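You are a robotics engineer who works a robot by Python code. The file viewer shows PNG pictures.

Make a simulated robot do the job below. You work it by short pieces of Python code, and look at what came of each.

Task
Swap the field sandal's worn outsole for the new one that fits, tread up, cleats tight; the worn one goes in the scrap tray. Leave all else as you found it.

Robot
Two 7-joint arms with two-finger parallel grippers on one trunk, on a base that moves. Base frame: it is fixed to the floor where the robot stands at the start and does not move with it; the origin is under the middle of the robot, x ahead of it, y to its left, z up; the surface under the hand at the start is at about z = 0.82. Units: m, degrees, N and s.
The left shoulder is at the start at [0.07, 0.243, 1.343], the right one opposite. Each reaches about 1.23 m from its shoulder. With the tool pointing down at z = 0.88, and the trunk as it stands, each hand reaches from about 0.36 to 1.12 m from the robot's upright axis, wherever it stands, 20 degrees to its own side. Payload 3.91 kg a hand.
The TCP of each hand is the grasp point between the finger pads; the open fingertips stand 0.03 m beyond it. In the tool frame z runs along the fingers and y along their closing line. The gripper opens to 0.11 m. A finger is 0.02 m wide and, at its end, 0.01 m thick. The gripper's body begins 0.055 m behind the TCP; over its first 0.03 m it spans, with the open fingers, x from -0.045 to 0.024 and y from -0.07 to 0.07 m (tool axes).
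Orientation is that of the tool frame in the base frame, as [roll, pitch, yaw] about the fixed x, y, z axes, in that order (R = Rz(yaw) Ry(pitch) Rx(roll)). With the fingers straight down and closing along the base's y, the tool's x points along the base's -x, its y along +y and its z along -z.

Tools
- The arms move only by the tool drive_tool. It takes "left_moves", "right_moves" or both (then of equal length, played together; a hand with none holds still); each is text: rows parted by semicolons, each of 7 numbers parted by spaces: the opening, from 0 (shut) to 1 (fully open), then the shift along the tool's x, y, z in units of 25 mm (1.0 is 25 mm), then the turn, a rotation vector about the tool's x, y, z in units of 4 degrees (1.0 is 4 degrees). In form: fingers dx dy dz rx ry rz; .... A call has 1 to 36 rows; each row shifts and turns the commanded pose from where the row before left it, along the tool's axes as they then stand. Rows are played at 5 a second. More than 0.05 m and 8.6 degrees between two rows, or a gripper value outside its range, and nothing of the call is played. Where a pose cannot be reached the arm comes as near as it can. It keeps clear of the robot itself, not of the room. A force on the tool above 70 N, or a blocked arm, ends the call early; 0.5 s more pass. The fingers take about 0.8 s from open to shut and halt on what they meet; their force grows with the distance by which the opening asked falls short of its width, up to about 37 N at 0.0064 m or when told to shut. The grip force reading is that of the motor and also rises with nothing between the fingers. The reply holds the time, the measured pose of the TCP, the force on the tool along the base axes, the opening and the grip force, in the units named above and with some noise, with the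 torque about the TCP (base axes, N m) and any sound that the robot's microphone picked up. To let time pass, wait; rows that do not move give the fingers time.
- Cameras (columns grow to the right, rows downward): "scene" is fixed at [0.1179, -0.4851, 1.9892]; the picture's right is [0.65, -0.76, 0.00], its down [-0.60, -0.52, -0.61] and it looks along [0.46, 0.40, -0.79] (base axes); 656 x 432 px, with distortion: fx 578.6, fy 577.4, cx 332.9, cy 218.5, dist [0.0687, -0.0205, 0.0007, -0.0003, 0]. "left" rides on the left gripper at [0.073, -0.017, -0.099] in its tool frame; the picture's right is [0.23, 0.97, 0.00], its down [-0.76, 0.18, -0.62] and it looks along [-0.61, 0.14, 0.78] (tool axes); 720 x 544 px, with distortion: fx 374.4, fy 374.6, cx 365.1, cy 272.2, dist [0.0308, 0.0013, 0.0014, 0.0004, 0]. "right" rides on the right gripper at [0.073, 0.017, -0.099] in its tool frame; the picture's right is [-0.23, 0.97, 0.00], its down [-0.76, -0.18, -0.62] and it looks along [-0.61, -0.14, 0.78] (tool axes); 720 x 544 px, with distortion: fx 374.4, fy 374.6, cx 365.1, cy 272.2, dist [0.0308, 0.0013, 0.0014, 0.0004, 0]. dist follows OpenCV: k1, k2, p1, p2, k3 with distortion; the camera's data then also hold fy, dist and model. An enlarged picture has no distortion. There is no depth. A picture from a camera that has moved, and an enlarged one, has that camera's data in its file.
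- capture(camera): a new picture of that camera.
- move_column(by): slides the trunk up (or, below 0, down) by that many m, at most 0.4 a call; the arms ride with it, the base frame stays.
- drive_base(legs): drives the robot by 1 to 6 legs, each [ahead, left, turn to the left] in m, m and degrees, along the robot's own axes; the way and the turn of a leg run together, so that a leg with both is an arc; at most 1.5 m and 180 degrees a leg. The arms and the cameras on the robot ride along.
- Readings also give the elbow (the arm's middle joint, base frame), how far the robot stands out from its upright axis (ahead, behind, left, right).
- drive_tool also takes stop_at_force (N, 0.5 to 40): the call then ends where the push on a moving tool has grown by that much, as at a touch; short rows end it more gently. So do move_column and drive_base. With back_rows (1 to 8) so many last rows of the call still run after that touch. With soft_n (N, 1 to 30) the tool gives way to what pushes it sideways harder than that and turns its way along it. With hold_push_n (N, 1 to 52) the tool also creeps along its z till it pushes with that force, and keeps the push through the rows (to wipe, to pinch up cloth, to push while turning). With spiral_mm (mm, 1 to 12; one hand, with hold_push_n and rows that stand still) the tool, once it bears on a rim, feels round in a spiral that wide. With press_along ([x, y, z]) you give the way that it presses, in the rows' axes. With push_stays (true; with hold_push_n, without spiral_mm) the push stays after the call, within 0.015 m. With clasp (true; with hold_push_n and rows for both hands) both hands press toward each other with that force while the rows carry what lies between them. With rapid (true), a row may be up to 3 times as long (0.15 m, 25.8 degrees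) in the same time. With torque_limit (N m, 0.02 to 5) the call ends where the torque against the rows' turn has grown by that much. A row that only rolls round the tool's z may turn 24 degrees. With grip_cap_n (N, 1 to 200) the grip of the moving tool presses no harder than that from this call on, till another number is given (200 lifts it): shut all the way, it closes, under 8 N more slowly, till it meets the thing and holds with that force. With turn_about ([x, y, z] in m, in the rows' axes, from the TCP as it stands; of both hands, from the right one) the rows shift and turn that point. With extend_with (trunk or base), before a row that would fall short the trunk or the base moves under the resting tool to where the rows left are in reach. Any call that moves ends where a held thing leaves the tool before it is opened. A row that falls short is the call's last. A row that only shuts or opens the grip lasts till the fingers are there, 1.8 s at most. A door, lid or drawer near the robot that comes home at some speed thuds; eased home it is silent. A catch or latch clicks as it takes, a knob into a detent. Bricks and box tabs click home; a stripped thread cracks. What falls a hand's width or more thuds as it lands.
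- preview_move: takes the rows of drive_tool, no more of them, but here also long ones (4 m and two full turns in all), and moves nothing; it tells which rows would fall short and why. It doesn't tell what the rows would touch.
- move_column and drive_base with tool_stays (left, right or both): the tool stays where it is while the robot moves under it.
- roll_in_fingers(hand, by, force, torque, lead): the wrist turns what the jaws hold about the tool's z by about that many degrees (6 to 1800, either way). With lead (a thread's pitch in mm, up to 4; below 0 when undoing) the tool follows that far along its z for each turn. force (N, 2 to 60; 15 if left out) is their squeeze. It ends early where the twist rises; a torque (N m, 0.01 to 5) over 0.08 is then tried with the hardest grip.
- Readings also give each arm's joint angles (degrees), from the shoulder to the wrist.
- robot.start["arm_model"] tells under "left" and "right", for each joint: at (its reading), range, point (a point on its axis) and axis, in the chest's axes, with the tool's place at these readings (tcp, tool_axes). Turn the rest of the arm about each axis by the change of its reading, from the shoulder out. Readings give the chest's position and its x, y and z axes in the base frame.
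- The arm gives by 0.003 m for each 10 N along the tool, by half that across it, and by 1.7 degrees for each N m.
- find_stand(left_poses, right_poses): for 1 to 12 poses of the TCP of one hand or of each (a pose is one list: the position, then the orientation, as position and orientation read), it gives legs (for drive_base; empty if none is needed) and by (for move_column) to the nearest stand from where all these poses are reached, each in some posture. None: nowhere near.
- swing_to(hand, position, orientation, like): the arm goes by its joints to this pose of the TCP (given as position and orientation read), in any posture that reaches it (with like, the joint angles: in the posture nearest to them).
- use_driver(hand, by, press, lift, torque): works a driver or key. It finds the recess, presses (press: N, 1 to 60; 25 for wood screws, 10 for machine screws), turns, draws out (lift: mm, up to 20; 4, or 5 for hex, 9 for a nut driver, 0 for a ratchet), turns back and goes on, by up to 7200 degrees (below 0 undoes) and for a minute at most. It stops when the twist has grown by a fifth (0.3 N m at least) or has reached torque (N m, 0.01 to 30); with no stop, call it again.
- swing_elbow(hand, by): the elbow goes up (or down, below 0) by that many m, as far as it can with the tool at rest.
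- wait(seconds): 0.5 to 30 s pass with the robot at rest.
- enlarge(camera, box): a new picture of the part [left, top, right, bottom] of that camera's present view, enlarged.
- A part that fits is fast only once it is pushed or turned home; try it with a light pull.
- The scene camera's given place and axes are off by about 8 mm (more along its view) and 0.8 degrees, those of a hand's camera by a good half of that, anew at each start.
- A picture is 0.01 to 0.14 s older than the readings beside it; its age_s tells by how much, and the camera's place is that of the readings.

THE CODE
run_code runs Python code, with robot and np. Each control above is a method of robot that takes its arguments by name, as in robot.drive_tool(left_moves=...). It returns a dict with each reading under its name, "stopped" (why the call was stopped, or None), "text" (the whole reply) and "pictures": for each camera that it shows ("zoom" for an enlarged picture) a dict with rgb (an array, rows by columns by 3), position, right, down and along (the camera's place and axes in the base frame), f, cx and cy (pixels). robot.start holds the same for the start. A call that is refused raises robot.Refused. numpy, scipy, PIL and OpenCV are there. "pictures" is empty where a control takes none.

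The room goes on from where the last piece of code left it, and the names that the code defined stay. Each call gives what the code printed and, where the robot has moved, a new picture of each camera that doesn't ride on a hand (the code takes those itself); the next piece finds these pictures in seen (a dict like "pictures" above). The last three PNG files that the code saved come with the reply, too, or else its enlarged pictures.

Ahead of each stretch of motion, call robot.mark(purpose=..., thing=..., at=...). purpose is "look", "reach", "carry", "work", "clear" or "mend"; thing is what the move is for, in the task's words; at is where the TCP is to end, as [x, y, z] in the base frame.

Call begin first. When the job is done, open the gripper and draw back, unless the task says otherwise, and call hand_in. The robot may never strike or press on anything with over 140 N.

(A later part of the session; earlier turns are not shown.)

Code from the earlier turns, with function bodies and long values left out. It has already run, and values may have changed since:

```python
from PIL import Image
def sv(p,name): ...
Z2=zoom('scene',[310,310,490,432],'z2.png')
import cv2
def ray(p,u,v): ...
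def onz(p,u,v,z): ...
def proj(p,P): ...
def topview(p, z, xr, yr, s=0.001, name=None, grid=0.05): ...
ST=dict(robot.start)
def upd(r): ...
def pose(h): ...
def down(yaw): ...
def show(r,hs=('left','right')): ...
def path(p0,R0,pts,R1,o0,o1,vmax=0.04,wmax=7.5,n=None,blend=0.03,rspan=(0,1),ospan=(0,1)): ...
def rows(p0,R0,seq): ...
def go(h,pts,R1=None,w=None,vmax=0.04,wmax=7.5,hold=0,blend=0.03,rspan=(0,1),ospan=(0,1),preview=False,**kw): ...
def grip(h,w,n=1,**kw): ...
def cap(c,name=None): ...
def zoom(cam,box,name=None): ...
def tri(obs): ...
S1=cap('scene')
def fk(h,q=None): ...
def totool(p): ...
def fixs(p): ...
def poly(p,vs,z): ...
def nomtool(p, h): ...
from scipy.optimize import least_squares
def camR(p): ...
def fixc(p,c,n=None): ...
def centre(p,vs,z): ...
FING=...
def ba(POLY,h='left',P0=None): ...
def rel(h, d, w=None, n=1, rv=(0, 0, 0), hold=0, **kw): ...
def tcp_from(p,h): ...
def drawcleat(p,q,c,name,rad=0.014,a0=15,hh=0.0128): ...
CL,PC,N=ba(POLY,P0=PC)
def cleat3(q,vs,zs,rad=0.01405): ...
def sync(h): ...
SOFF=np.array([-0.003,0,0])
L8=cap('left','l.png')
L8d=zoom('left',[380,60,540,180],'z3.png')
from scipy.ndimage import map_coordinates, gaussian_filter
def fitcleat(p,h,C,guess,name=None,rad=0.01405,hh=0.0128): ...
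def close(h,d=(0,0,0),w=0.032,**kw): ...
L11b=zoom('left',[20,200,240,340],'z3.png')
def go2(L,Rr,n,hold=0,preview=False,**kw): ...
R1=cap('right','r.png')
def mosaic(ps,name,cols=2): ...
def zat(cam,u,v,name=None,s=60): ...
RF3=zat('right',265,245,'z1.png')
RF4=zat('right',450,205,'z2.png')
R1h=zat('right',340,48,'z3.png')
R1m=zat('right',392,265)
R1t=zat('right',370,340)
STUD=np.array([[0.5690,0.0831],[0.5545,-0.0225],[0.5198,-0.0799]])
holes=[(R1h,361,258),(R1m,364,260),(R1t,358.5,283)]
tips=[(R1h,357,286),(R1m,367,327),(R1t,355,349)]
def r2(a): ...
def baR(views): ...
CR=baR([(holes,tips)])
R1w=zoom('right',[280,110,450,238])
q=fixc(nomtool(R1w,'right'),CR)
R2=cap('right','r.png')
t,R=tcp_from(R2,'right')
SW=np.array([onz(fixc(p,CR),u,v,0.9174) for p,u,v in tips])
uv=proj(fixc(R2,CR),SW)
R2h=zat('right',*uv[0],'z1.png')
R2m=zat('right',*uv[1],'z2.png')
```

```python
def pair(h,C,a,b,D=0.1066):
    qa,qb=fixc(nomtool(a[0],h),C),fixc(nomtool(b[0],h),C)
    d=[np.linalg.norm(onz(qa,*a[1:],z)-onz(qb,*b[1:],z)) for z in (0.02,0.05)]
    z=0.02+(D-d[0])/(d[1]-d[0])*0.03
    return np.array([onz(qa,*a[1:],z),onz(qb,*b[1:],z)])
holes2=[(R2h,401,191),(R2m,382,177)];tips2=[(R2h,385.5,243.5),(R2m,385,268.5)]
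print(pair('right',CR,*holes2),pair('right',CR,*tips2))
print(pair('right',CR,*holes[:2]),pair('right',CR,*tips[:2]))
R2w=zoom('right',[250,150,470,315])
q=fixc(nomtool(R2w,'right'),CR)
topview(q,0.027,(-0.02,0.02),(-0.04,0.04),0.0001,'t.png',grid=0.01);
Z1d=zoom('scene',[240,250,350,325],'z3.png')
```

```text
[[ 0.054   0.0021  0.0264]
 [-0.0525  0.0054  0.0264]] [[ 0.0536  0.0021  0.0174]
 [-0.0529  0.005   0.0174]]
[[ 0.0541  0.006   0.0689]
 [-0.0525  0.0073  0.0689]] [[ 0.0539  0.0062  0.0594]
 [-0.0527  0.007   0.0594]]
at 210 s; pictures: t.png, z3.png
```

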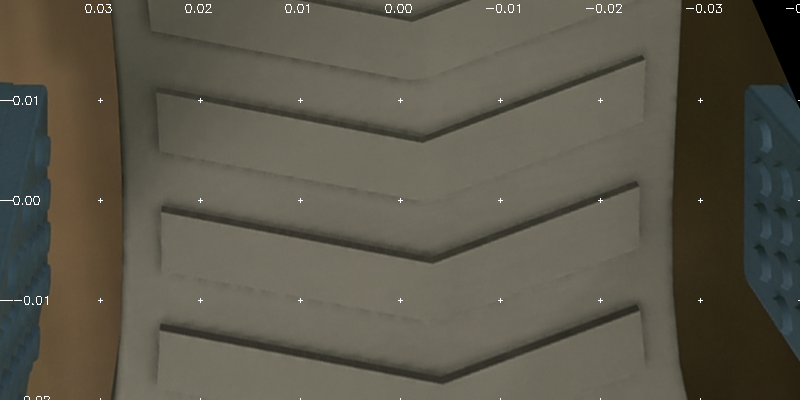

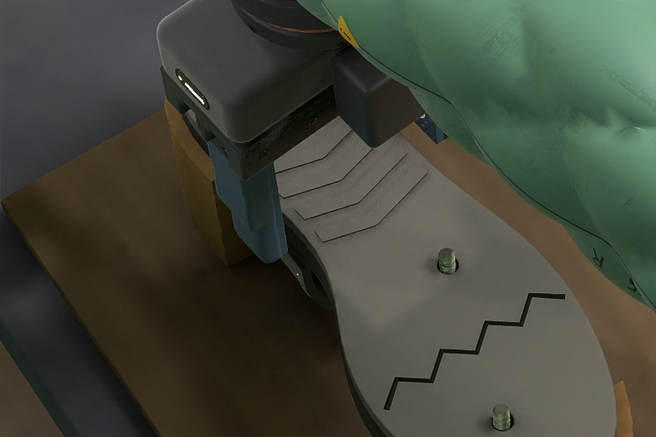

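```python
r=close('right',[0,0.0002,0.0005],w=0.061,grip_cap_n=30)
R3=cap('right');R3h=zat('right',*uv[0]);R3m=zat('right',*uv[1])
robot.mark(purpose='carry',thing='worn outsole',at=[0.56,0.03,0.96])
r=rel('right',[0,0,-0.024],n=6,stop_at_force=8)
R4=cap('right','r.png')
Z1e=zoom('scene',[240,240,400,360],'z3.png')
```

```text
t 211.2 stopped: None
right [0.5602, 0.0288, 0.9337] [180.0, 0.1, 81.2] F [-1.9, -0.4, 1.8] M [-0.14, 0.14, -0.06] w 0.0552 g 28.3 q [58.3, 28.6, -82.4, 118.9, -118.6, 95.8, 5.7]
right joints allow a turn about the tool's z of [180.0, -190.0]
t 212.8 stopped: None
right [0.5609, 0.0325, 0.9578] [179.8, 0.0, 81.2] F [0.5, 0.6, -0.9] M [0.04, 0.0, -0.01] w 0.0549 g 28.6 q [59.6, 28.3, -81.2, 120.0, -116.8, 97.4, 6.6]
right joints allow a turn about the tool's z of [170.0, -190.0]
at 213 s; pictures: scene, r.png, z3.png
```

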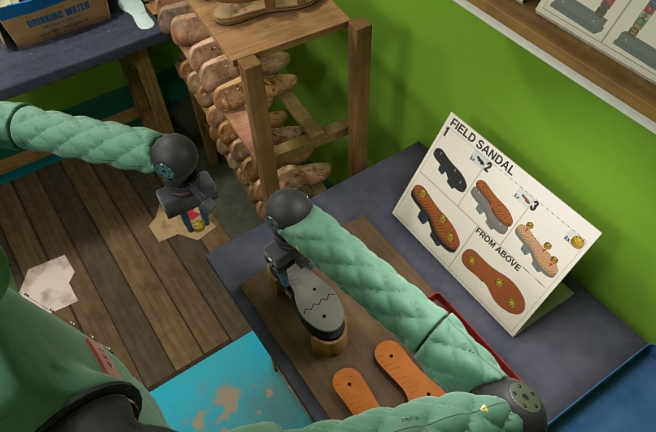

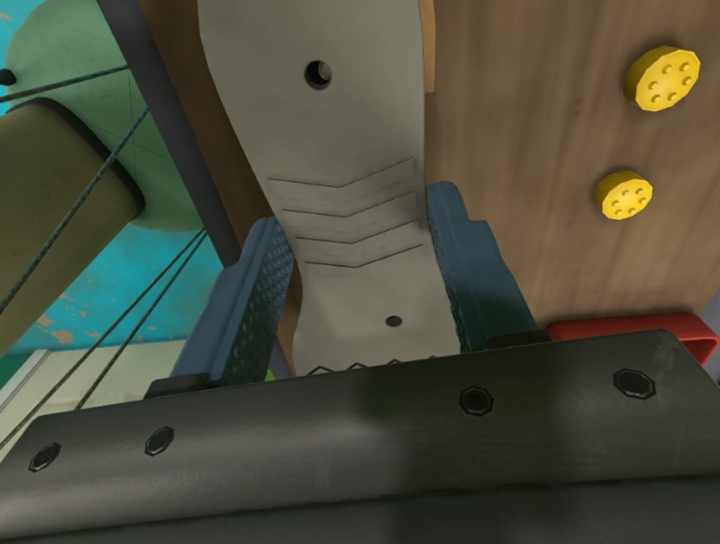

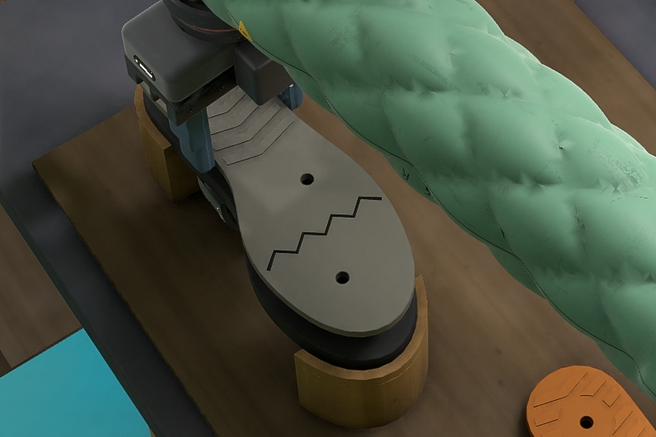

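```python
R4h=zat('right',*uv[0],'z1.png');R4m=zat('right',*uv[1]);R4c=zat('right',430,70);Z4s=zoom('scene',[262,270,372,345])
print(tcp_from(R4,'right')[0])
print(tri([(fixs(S1),437,293),(fixc(R1,CR),688,303)]),tri([(fixs(S1),398,321),(fixc(R4,CR),551,323)]))
topview(fixs(S1),0.855,(0.45,0.85),(-0.55,-0.1),0.0005,'t.png',grid=0.05);
```

```text
[0.5598 0.0315 0.9576]
(array([ 0.7654, -0.2011,  0.8414]), [0.0039, 0.0039]) (array([ 0.6548, -0.1745,  0.8337]), [0.0039, 0.0039])
at 213 s; pictures: z1.png, t.png
```

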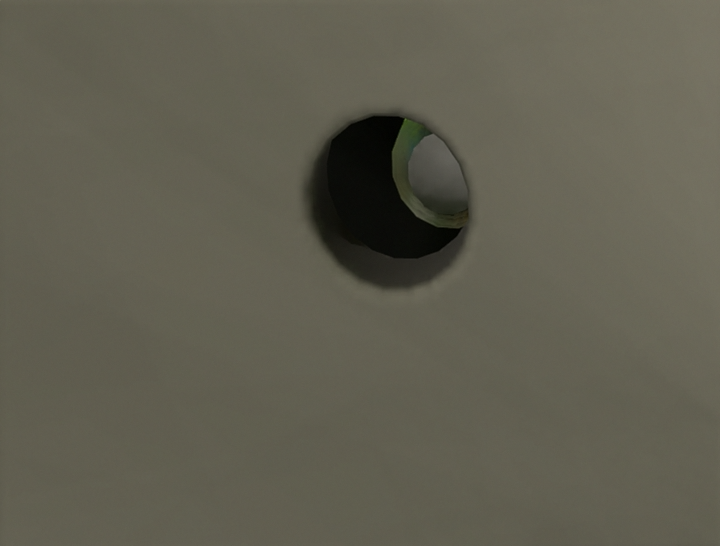

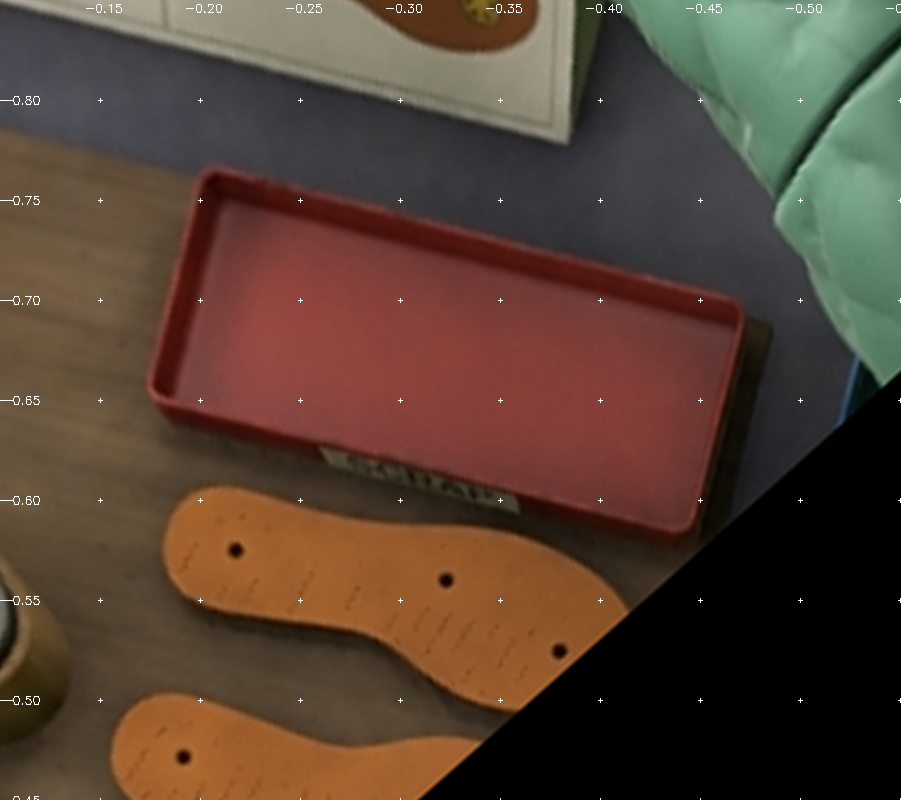

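```python
t,R=sync('right')
robot.mark(purpose='carry',thing='worn outsole',at=[0.682,-0.291,0.864])
r=go('right',[[t[0],t[1],0.975],[0.682,-0.291,0.965],[0.682,-0.291,0.898]],down(81.2),blend=0.04,vmax=0.035);print(r['right_elbow'])
R5=cap('right','r.png')
Z5s=zoom('scene',[262,250,372,345],'z3.png')
```

```text
t 217.1 stopped: None
right [0.6807, -0.2936, 0.8991] [179.8, 0.0, 81.1] F [-0.6, 0.1, -1.7] M [0.05, -0.03, 0.02] w 0.0549 g 28.4 q [56.2, 56.0, -76.2, 110.3, -112.9, 82.5, -27.5]
right joints allow a turn about the tool's z of [220.0, -140.0]
[0.3519, -0.6684, 1.1711]
at 217 s; pictures: scene, r.png, z3.png
```

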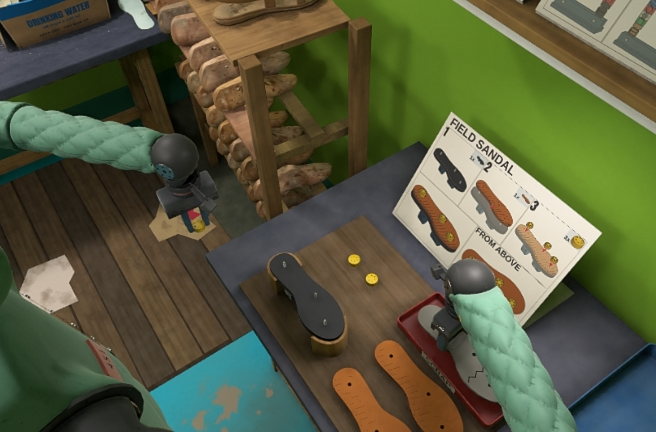

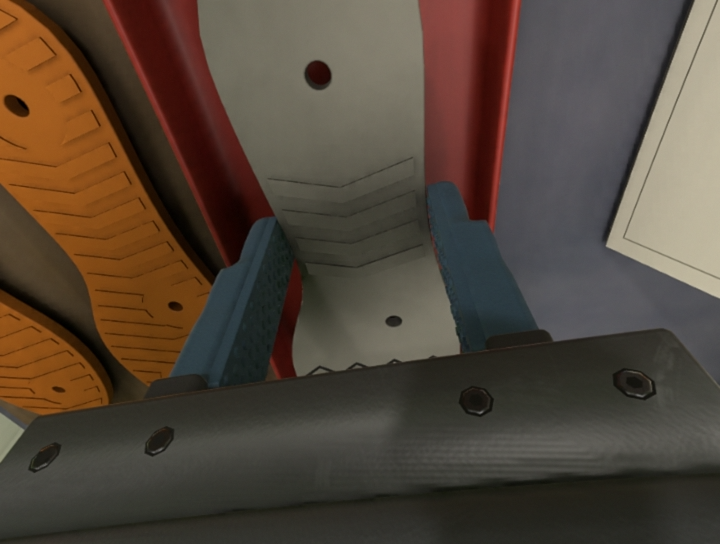

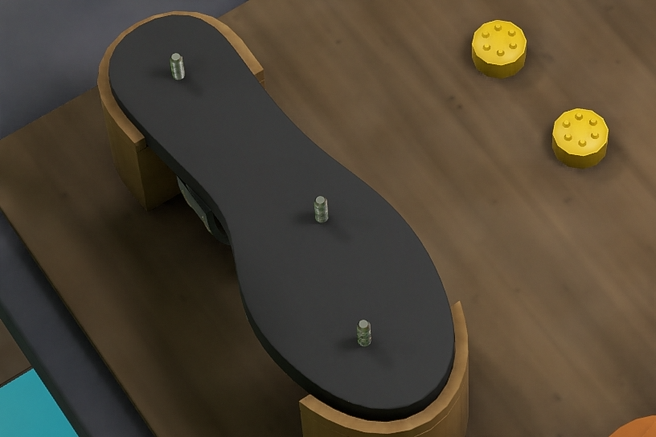

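```python
t,R=sync('right');q=fixc(R5,CR);U=np.array([0.25,0.968,0]);V=np.array([0.968,-0.25,0])
t5=tcp_from(R5,'right')[0];c=t5-[0.01,0.03,0]
for z in (0.845,0.85,0.855): print(z,[round((onz(q,u,v,z)-c)@V,4) for u,v in [(108,0),(226,262),(517,0),(496,225)]])
print(t,t5)
R5h=zat('right',16,105,'z1.png');R5m=zat('right',175,306,'z2.png')
Zt=zoom('scene',[385,280,545,432],'z3.png')
print([onz(fixs(Z5s),u,v,0.9174)+SOFF for u,v in [(176.5,57),(320.5,201),(364,325)]],[onz(fixs(Z1d),u,v,0.9174)+SOFF for u,v in [(318.5,137),(373,294)]],SW)
```

```text
0.845 [np.float64(-0.0673), np.float64(-0.0683), np.float64(0.0626), np.float64(0.0643)]
0.85 [np.float64(-0.0646), np.float64(-0.0656), np.float64(0.061), np.float64(0.0626)]
0.855 [np.float64(-0.0619), np.float64(-0.0628), np.float64(0.0594), np.float64(0.061)]
[ 0.6811 -0.2933  0.8989] [ 0.6815 -0.2931  0.8987]
[array([0.5674, 0.0818, 0.9174]), array([ 0.5537, -0.0247,  0.9174]), array([ 0.5192, -0.0826,  0.9174])] [array([0.5597, 0.0459, 0.9174]), array([ 0.524 , -0.0157,  0.9174])] [[ 0.5698  0.0825  0.9174]
 [ 0.556  -0.0234  0.9174]
 [ 0.5213 -0.0804  0.9174]]
at 217 s; pictures: z1.png, z2.png, z3.png
```

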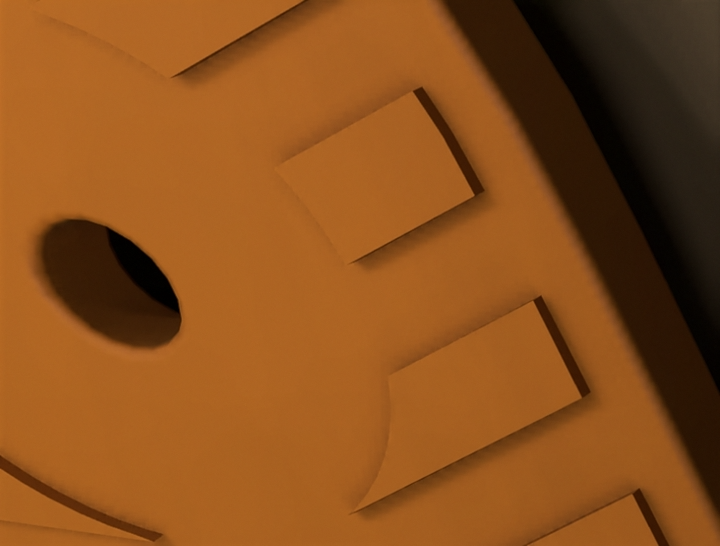

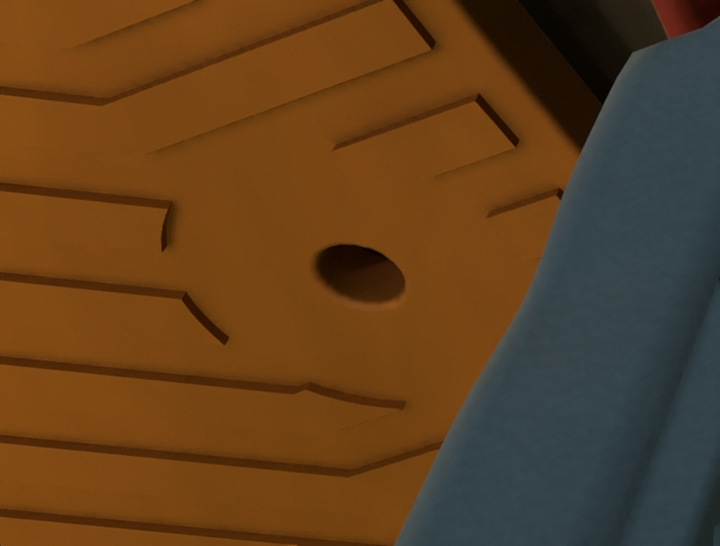

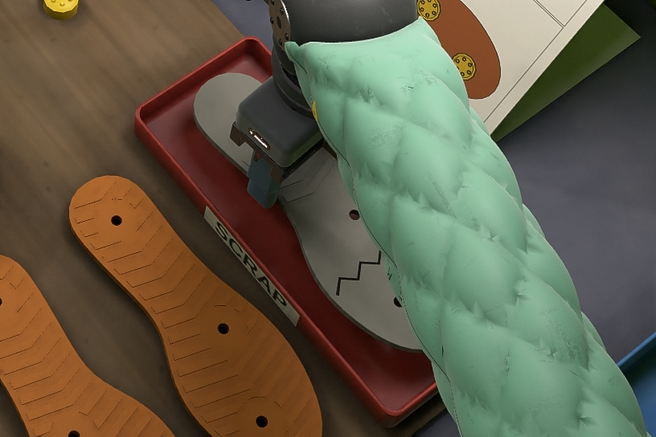

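```python
P=pair('right',CR,(R5h,109,284),(R5m,360,274));NH=t+R.apply(P);print(NH)
ref=np.array([[0.0540,0.0019],[-0.0525,0.0052]])
d=NH[0]-NH[1];yawN=np.degrees(np.arctan2(d[1],d[0]))-np.degrees(np.arctan2(-(ref[0]-ref[1])[1],(ref[0]-ref[1])[0]))
G=NH.mean(0)-down(yawN).apply(np.r_[ref.mean(0),0.026]);print(yawN,G)
assert abs(yawN-81)<4 and 0.862<G[2]<0.875
r=go('right',[0.6805,-0.292,0.873],down(81.2),vmax=0.012)
r=rel('right',[0,0,0.015],n=8,stop_at_force=3)
assert r['stopped']
t,R=sync('right');print(t)
assert t[2]<0.87
robot.mark(purpose='clear',thing='worn outsole',at=[t[0],t[1],0.91])
r=grip('right',0.068)
robot.mark(purpose='reach',thing='new outsole',at=list(G))
r=go('right',[[t[0],t[1],0.925],[G[0],G[1],0.925],[G[0],G[1],0.91]],down(yawN),blend=0.03,vmax=0.03,hold=1);print(r['right_elbow'])
R6=cap('right','r.png')
Zt=zoom('scene',[385,280,545,432],'z3.png')
```

```text
[[ 0.5773 -0.2138  0.8449]
 [ 0.5619 -0.3193  0.8449]]
79.94629179621168 [ 0.566  -0.2667  0.8709]
t 218.1 stopped: None
right [0.6802, -0.2917, 0.8729] [179.8, 0.0, 81.1] F [-0.4, -0.1, -0.8] M [0.06, -0.02, 0.0] w 0.0549 g 28.8 q [55.4, 55.3, -77.7, 109.0, -114.1, 80.4, -27.5]
right joints allow a turn about the tool's z of [230.0, -150.0]
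t 219.7 stopped: stopped in row 5 (right hand): the force on the tool changed by as much as was asked; the commanded pose now lies on the row's line, as far along as the tool got
right [0.6797, -0.2918, 0.8656] [-179.9, -0.1, 81.0] F [-0.1, 0.8, -1.9] M [0.02, -0.03, 0.02] w 0.0549 g 28.0 q [55.0, 55.0, -77.9, 108.4, -114.4, 80.1, -27.7]
right joints allow a turn about the tool's z of [230.0, -150.0]
stopped in row 5 (right hand) the force on the tool changed by as much as was asked; the commanded pose now lies on the row's line, as far along as the tool got
[ 0.68   -0.2913  0.8654]
t 220.2 stopped: None
right [0.6796, -0.2913, 0.8663] [-179.9, -0.1, 81.0] F [0.3, 0.8, 0.2] M [0.0, 0.01, 0.01] w 0.068 g 0.0 q [55.0, 55.0, -77.9, 108.4, -114.4, 80.1, -27.7]
left_mean force [-0.16, -0.09, -0.13]
right_mean force [0.26, -0.15, -0.12]
right joints allow a turn about the tool's z of [230.0, -150.0]
t 222.2 stopped: None
right [0.5682, -0.2673, 0.9105] [180.0, 0.2, 80.1] F [0.7, 1.1, 0.6] M [0.02, 0.0, 0.0] w 0.068 g 0.1 q [52.7, 60.6, -77.3, 125.0, -116.7, 83.7, -16.2]
right joints allow a turn about the tool's z of [210.0, -160.0]
[0.3125, -0.6946, 1.1772]
at 222 s; pictures: scene, r.png, z3.png
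```

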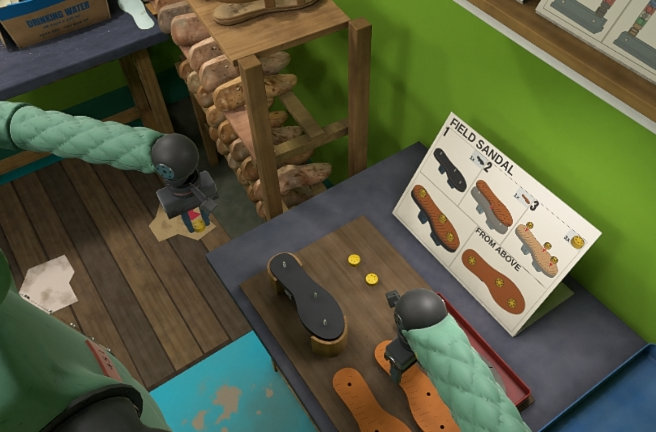

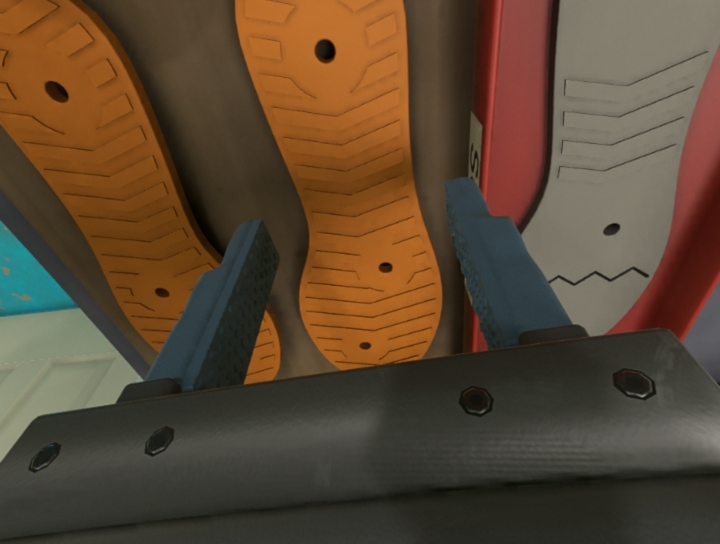

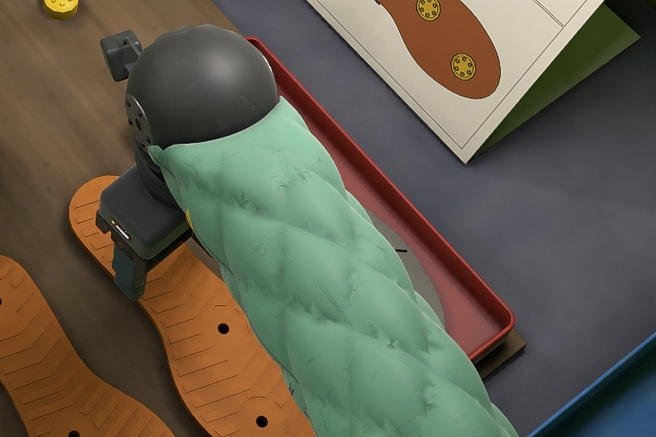

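```python
def hole(p,name=None):
    im=gaussian_filter(p['rgb'][...,0].astype(float),1.0);m=(im<0.72*np.median(im)).astype(np.uint8)
    m=cv2.morphologyEx(m,cv2.MORPH_OPEN,np.ones((17,17),np.uint8))
    cs,_=cv2.findContours(m,cv2.RETR_EXTERNAL,cv2.CHAIN_APPROX_NONE)
    H,W=m.shape;cs=[c for c in cs if len(c)>40]
    c=min(cs,key=lambda c:np.linalg.norm(c[:,0].mean(0)-[W/2,H/2]));e=cv2.fitEllipse(c)
    o=p['rgb'].astype(np.uint8).copy();cv2.ellipse(o,e,(0,255,255),1);p['ov']=o
    if name: Image.fromarray(o).save(name)
    return (p,e[0][0],e[0][1])
h6=[hole(zat('right',u,v)) for u,v in [(325,50),(385,267),(365,345)]]
mosaic([{'rgb':h[0]['ov'][130:420,200:520]} for h in h6],'z1.png',3)
P=pair('right',CR,*h6[:2]);P=np.vstack([P,onz(fixc(nomtool(h6[2][0],'right'),CR),*h6[2][1:],P[0,2])]);print(P,np.linalg.norm(P-np.roll(P,1,0),axis=1))
Q=pair('right',CR,*tips[:2]);Q=np.vstack([Q,onz(fixc(nomtool(tips[2][0],'right'),CR),*tips[2][1:],Q[0,2])]);print(Q,np.linalg.norm(Q-np.roll(Q,1,0),axis=1))
print(tri([(fixc(R5h,CR),109,284),(fixc(h6[0][0],CR),*h6[0][1:])]),tri([(fixc(R5m,CR),360,274),(fixc(h6[1][0],CR),*h6[1][1:])]))
R6w=zoom('right',[250,100,490,280])
topview(fixc(nomtool(R6w,'right'),CR),P[0,2],(-0.02,0.02),(-0.05,0.07),0.0001,'t.png',grid=0.01);
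```

```text
290 320
[[ 0.0541  0.0004  0.0659]
 [-0.0524  0.0032  0.0659]
 [-0.114  -0.0223  0.0659]] [0.1697 0.1066 0.0666]
[[ 0.0539  0.0062  0.0594]
 [-0.0527  0.007   0.0594]
 [-0.1138 -0.0196  0.0594]] [0.1698 0.1066 0.0667]
(array([ 0.5781, -0.2135,  0.8454]), [0.0, 0.0]) (array([ 0.5625, -0.3188,  0.8448]), [0.0001, 0.0001])
at 222 s; pictures: z1.png, t.png
```

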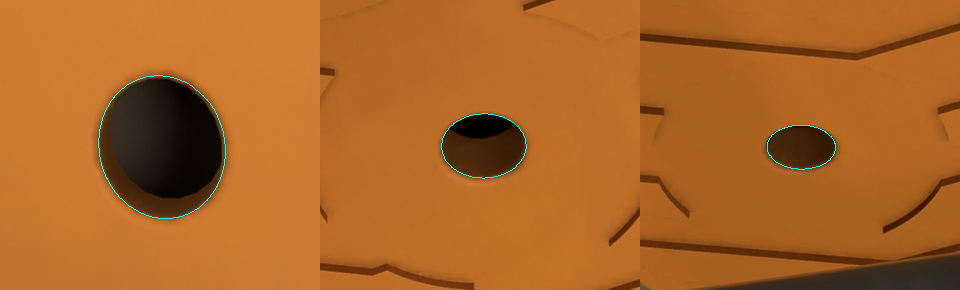

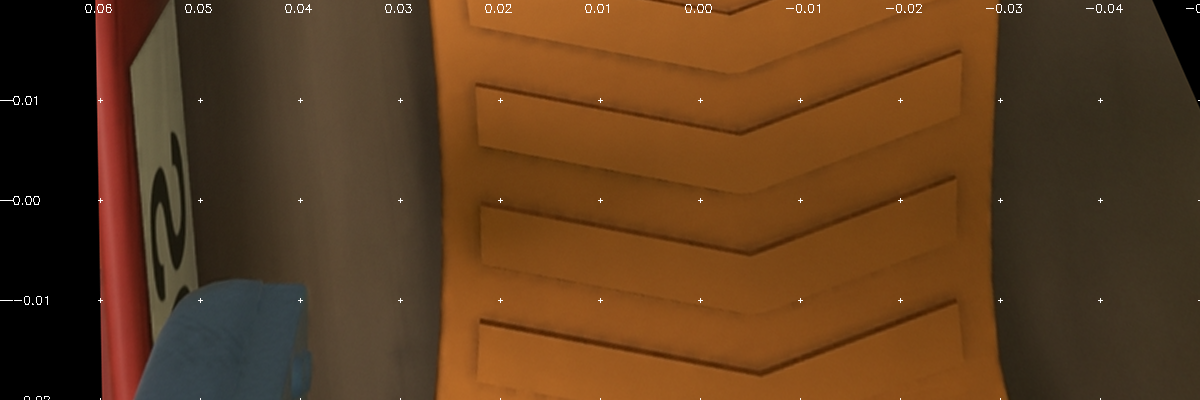

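```python
r=rel('right',[0,-0.0012,0.0398],n=5,rv=(0,0,0.27),w=0.065,hold=1)
def seeholes():
    hs=[hole(zat('right',u,v)) for u,v in [(318,75),(393,321)]]
    return pair('right',CR,*hs),hs
P,hs=seeholes();print(P)
d=P.mean(0)-np.r_[ref.mean(0),0.0258];print(d)
assert np.abs(d).max()<0.003
r=close('right',d,w=0.060)
P,hs=seeholes();print(P)
R7=cap('right','r.png')
# reference: the worn outsole as it was held
print(pair('right',CR,(R4h,392,200),hole(R4m)))
mosaic([R3h,R3m],'z1.png')
```

```text
t 223.7 stopped: None
right [0.5654, -0.2661, 0.8699] [-179.9, 0.2, 80.1] F [0.2, 0.0, 1.1] M [-0.01, 0.01, 0.0] w 0.0649 g 0.0 q [51.0, 59.6, -79.7, 122.6, -119.6, 80.7, -16.4]
right joints allow a turn about the tool's z of [220.0, -160.0]
[[ 0.0532  0.0025  0.0253]
 [-0.0534  0.0053  0.0253]]
[-0.0009  0.0003 -0.0005]
t 224.5 stopped: None
right [0.5668, -0.2668, 0.8698] [-180.0, 0.0, 79.5] F [0.4, -0.5, 0.0] M [0.0, -0.07, 0.01] w 0.0551 g 28.5 q [51.0, 59.7, -79.6, 122.6, -119.5, 80.7, -16.0]
right joints allow a turn about the tool's z of [220.0, -160.0]
[[ 0.0537  0.0015  0.0258]
 [-0.0529  0.0055  0.0258]]
[[ 0.054   0.0018  0.0249]
 [-0.0525  0.0053  0.0249]]
546 720
at 225 s; pictures: scene, r.png, z1.png
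```

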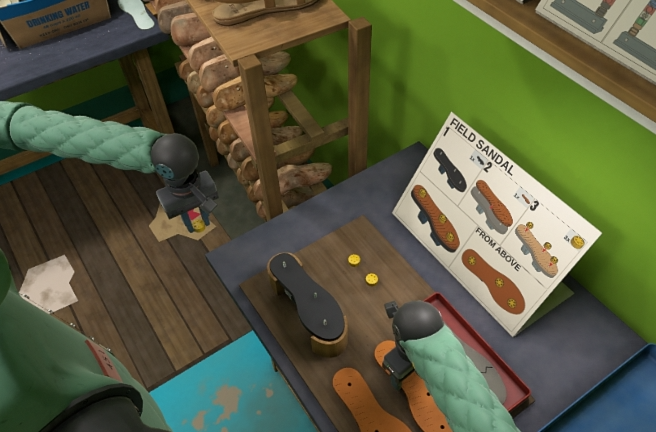

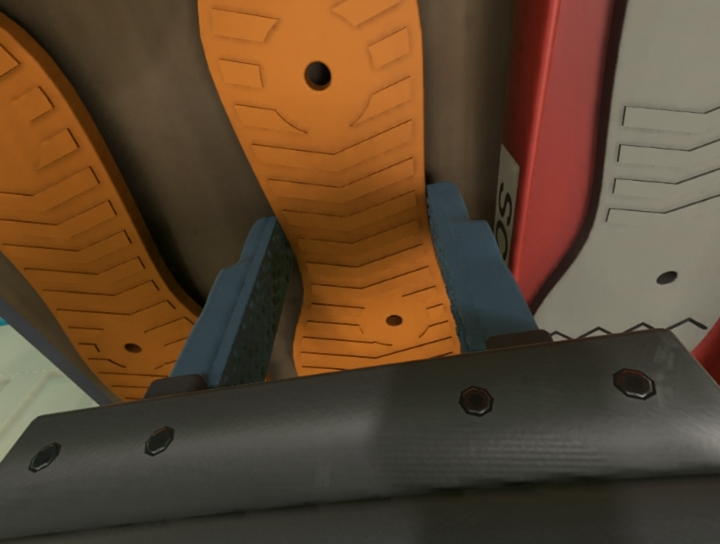

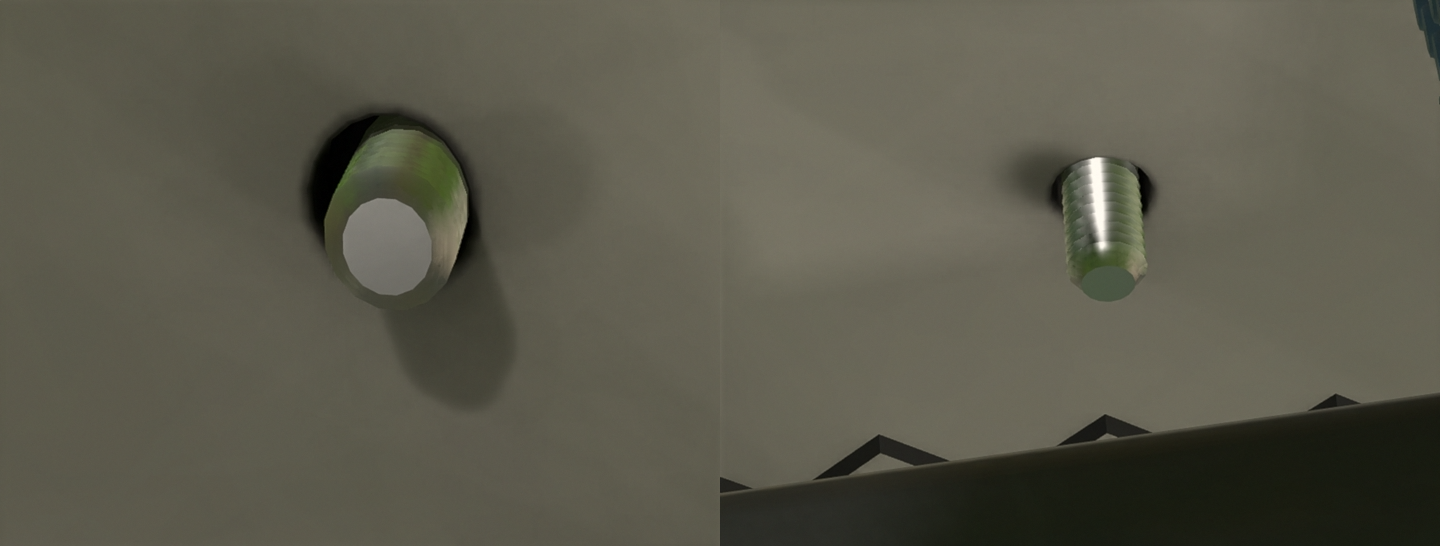

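```python
t,R=sync('right')
robot.mark(purpose='carry',thing='new outsole',at=[0.56,0.0305,0.934])
r=go('right',[[t[0],t[1],0.982],[0.560,0.0302,0.978],[0.560,0.0302,0.955]],down(81.0),blend=0.035,vmax=0.03,hold=2,rspan=(0.2,0.9))
R8=cap('right','r.png');print(tcp_from(R8,'right')[0])
R8h=zat('right',*uv[0],'z1.png');R8m=zat('right',*uv[1]);R8c=zat('right',430,70);Z8s=zoom('scene',[262,270,372,345])
mosaic([Z4s,Z8s,R4c,R8c],'z2.png')
```

```text
t 229.6 stopped: None
right [0.5561, 0.0289, 0.9557] [-179.8, 0.1, 81.1] F [-0.7, 0.4, -1.8] M [0.02, 0.0, 0.0] w 0.0551 g 27.9 q [59.0, 28.4, -80.9, 120.1, -116.9, 97.8, 6.6]
left_mean force [0.39, -0.15, -0.19]
right_mean force [-0.16, 0.29, -1.29]
right joints allow a turn about the tool's z of [180.0, -190.0]
[0.5571 0.0306 0.9551]
546 720
at 230 s; pictures: scene, r.png, z1.png, z2.png
```

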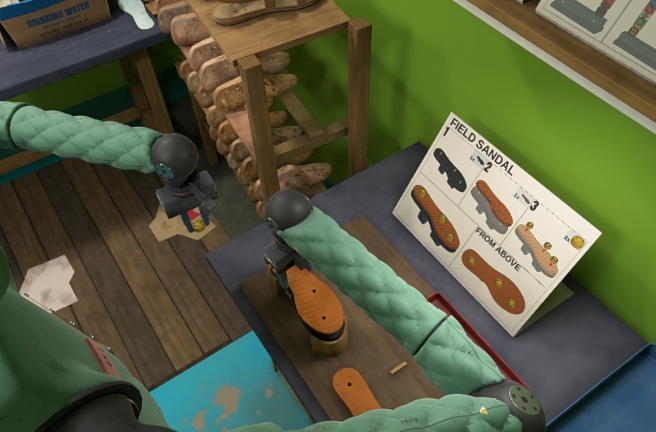

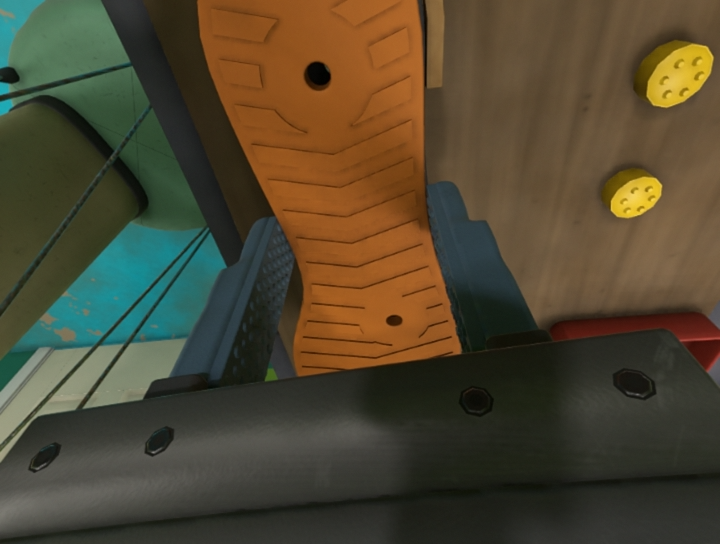

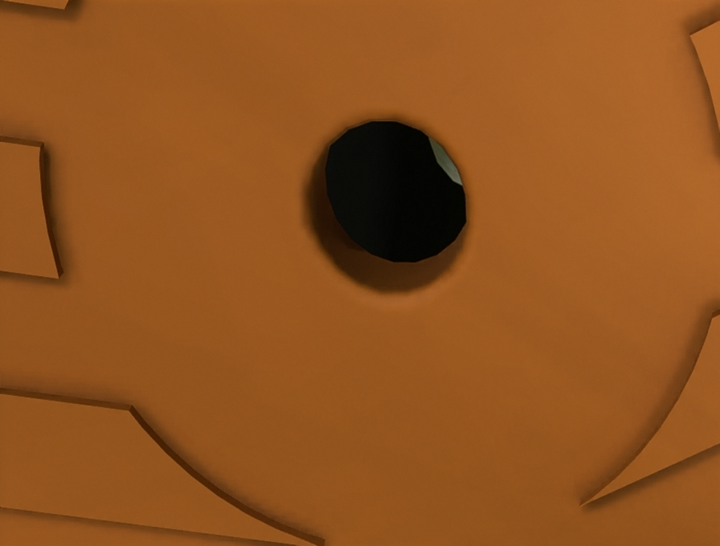

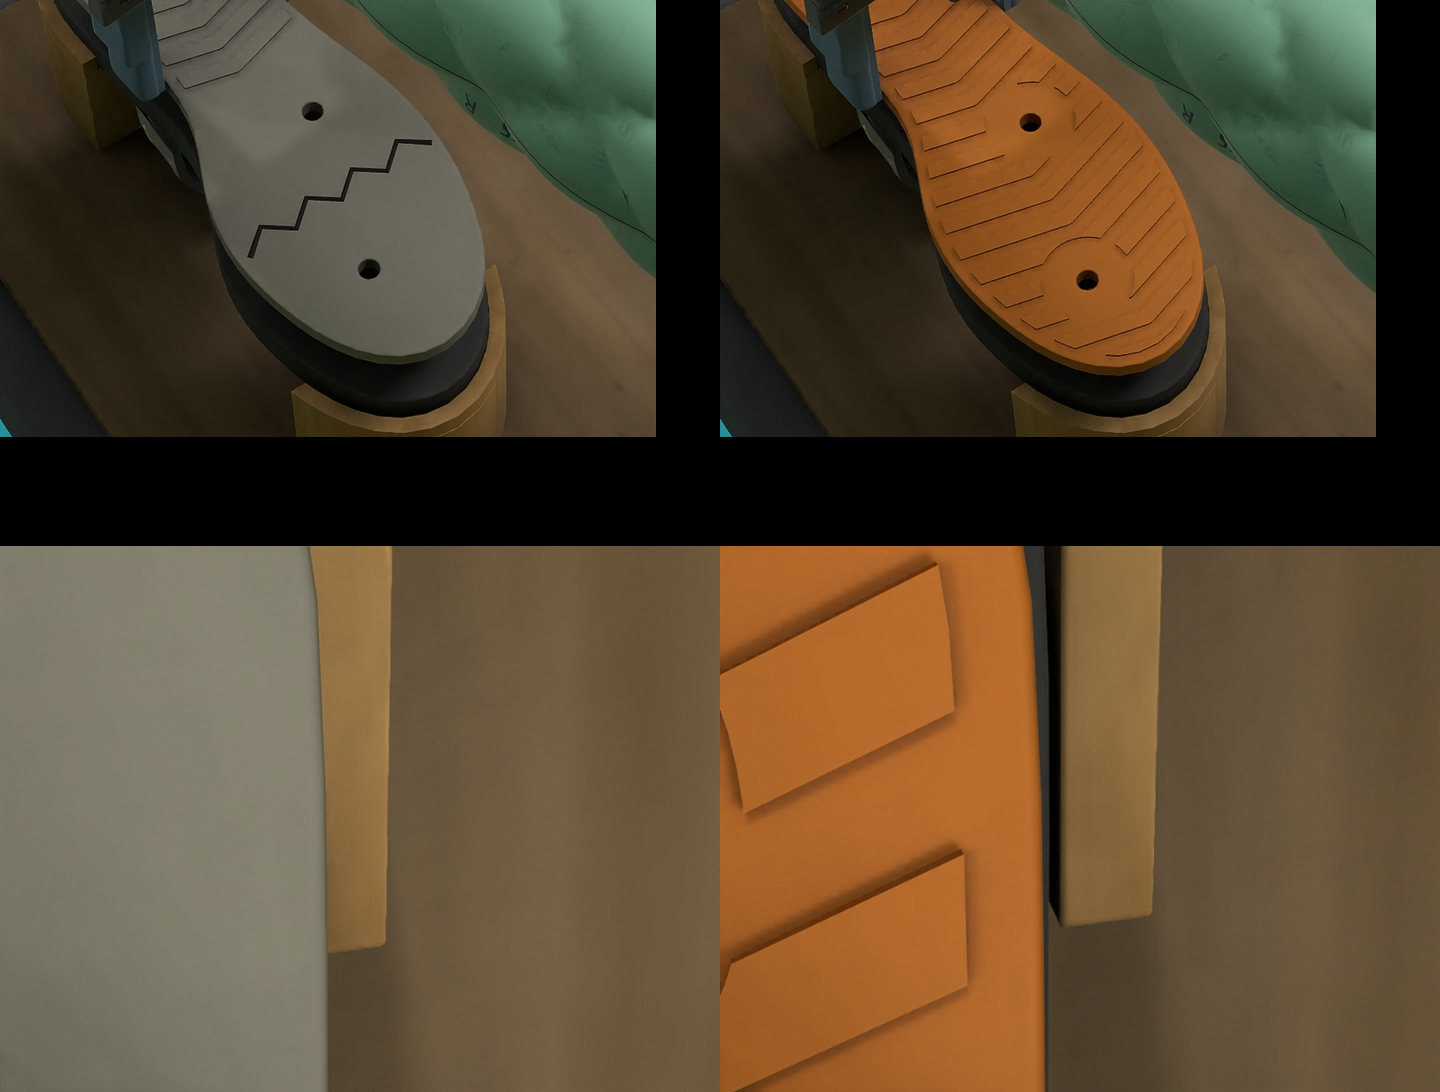

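```python
SS=np.array([onz(fixs(Z5s),u,v,0.9174) for u,v in [(176.5,57),(320.5,201),(364,325)]])
t,R=sync('right');print(t,ST['robot x, y, heading'])
for nm,Zx,pp,z in (('new',Z8s,[(310.5,122.5),(367.5,280)],t[2]-0.0258),('worn',Z4s,[(312.5,111.5),(369,269)],0.9577-0.0255)):
    Hs=np.array([onz(fixs(Zx),u,v,z) for u,v in pp]);print(nm,R.inv().apply(SS[1:]-Hs))
q4=fixc(nomtool(R4h,'right'),CR);s4=onz(q4,443,173,0.9577-0.9174);print('heel stud then',s4)
c4=onz(fixc(nomtool(R4c,'right'),CR),385,400,0.9577-0.897);c8=onz(fixc(nomtool(R8c,'right'),CR),432,370,t[2]-0.897);print(c8-c4,'heel stud now',s4+c8-c4)
P,hs=seeholes();print(P)
mosaic([{'rgb':cv2.resize(Z5s['rgb'][int(v)-25:int(v)+35,int(u)-30:int(u)+30].astype(np.uint8),None,fx=6,fy=6,interpolation=cv2.INTER_CUBIC)} for u,v in [(176,57),(320,201),(364,325)]],'z1.png',3)
```

```text
[0.5566 0.0297 0.9554] [0.0007, -0.0012, -0.0]
new [[-0.0009  0.0024  0.0122]
 [-0.0007  0.0019  0.0122]]
worn [[-0.0027 -0.0001  0.0148]
 [-0.0025 -0.0004  0.0148]]
heel stud then [0.052  0.0025 0.0403]
[ 0.0017  0.0028 -0.0023] heel stud now [0.0538 0.0053 0.038 ]
[[ 0.0537  0.0014  0.0256]
 [-0.0528  0.0055  0.0256]]
360 360
at 230 s; pictures: z1.png
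```

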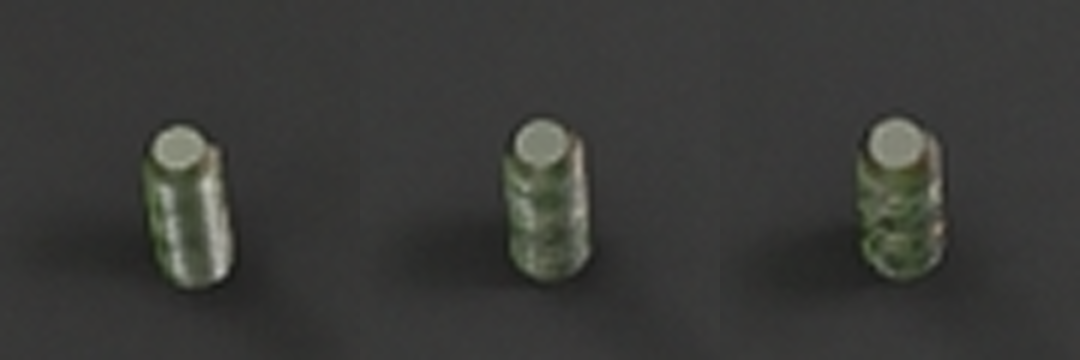

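```python
r=rel('right',[-0.0002,0.0028,0.0035],n=2,rv=(0,0,0.6),hold=1)
t,R=sync('right');print(t)
R9h=zat('right',*uv[0],'z1.png');R9c=zat('right',430,70);Z9s=zoom('scene',[262,270,372,345],'z2.png')
def darkc(p,u,v,s=16):
    im=p['rgb'][int(v)-s:int(v)+s+1,int(u)-s:int(u)+s+1,0].astype(float);m=(im<0.72*np.percentile(im,70)).astype(np.uint8)
    m=cv2.morphologyEx(m,cv2.MORPH_OPEN,np.ones((3,3),np.uint8));yy,xx=np.nonzero(m);return xx.mean()+int(u)-s,yy.mean()+int(v)-s
SS=np.array([onz(fixs(Z5s),u,v,0.9174) for u,v in [(175.5,56),(320,199.5),(363,323.5)]])
z=t[2]-0.0257
pp=[darkc(Z9s,*proj(fixs(Z9s),[*s[:2],z])[0]) for s in SS[1:]];print(pp)
print(R.inv().apply(SS[1:]-np.array([onz(fixs(Z9s),u,v,z) for u,v in pp])))
print('want tip at',proj(fixc(nomtool(R9h,'right'),CR),[0.0537,0.0014,t[2]-0.9174]))
```

```text
t 230.2 stopped: None
right [0.5602, 0.0295, 0.9526] [-179.7, 0.0, 80.5] F [0.0, -1.1, -1.4] M [0.03, -0.01, -0.03] w 0.0551 g 28.1 q [58.8, 28.5, -80.9, 119.7, -117.2, 97.4, 6.6]
right joints allow a turn about the tool's z of [180.0, -190.0]
[0.5602 0.0292 0.9523]
[(np.float64(317.4380664652568), np.float64(125.26586102719034)), (np.float64(372.7307692307692), np.float64(282.9862637362637))]
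[[0.001  0.0005 0.0092]
 [0.001  0.0004 0.0092]]
want tip at [[405.035  165.9639]]
at 230 s; pictures: scene, z1.png, z2.png
```

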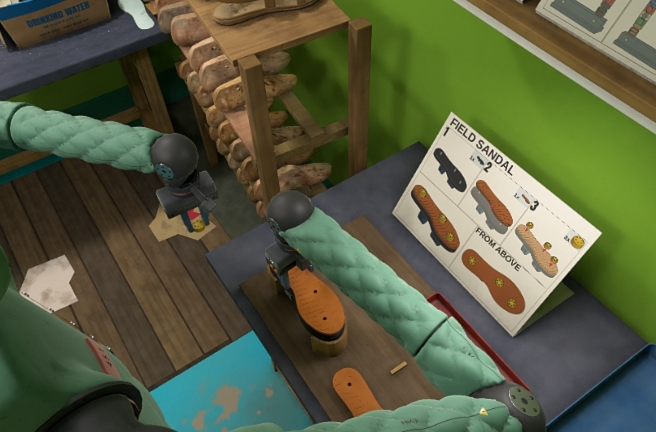

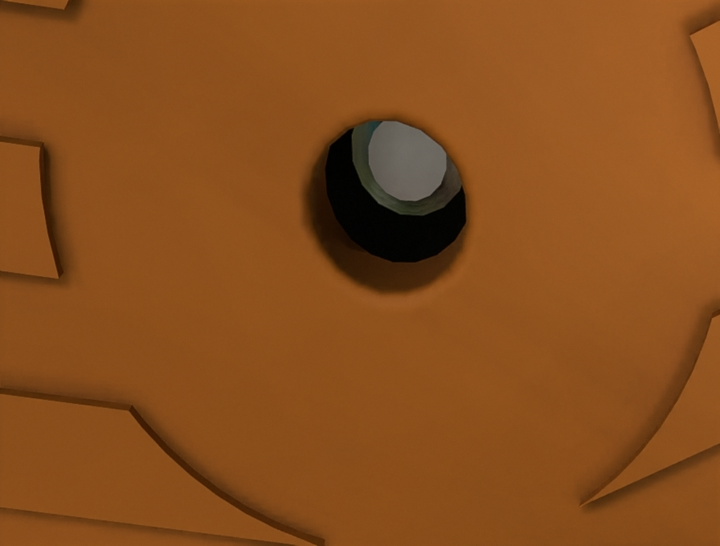

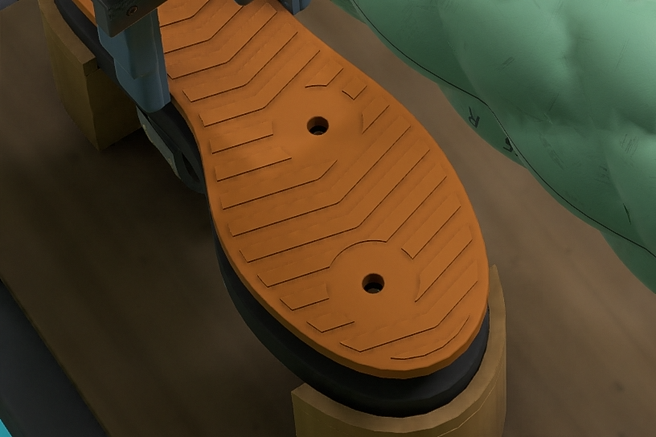

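```python
rs='0 0.02 0.012 0.06 0 0 0; '+'; '.join(['0 0 0 0.08 0 0 0']*10)
r=upd(robot.drive_tool(right_moves=rs,stop_at_force=5));show(r,('right',))
t,R=sync('right');print(t)
R10=cap('right','r.png');Z10s=zoom('scene',[262,270,372,345],'z2.png')
```

```text
t 233.0 stopped: stopped in row 11 (right hand): the force on the tool changed by as much as was asked; the commanded pose now lies on the row's line, as far along as the tool got
right [0.5616, 0.029, 0.9352] [-179.8, 0.0, 80.6] F [-0.5, 0.2, -0.4] M [0.08, 0.0, 0.04] w 0.0551 g 28.4 q [58.0, 28.5, -81.8, 118.7, -118.5, 96.3, 6.0]
right joints allow a turn about the tool's z of [180.0, -190.0]
stopped in row 11 (right hand) the force on the tool changed by as much as was asked; the commanded pose now lies on the row's line, as far along as the tool got
[0.5609 0.0298 0.9351]
at 233 s; pictures: scene, r.png, z2.png
```

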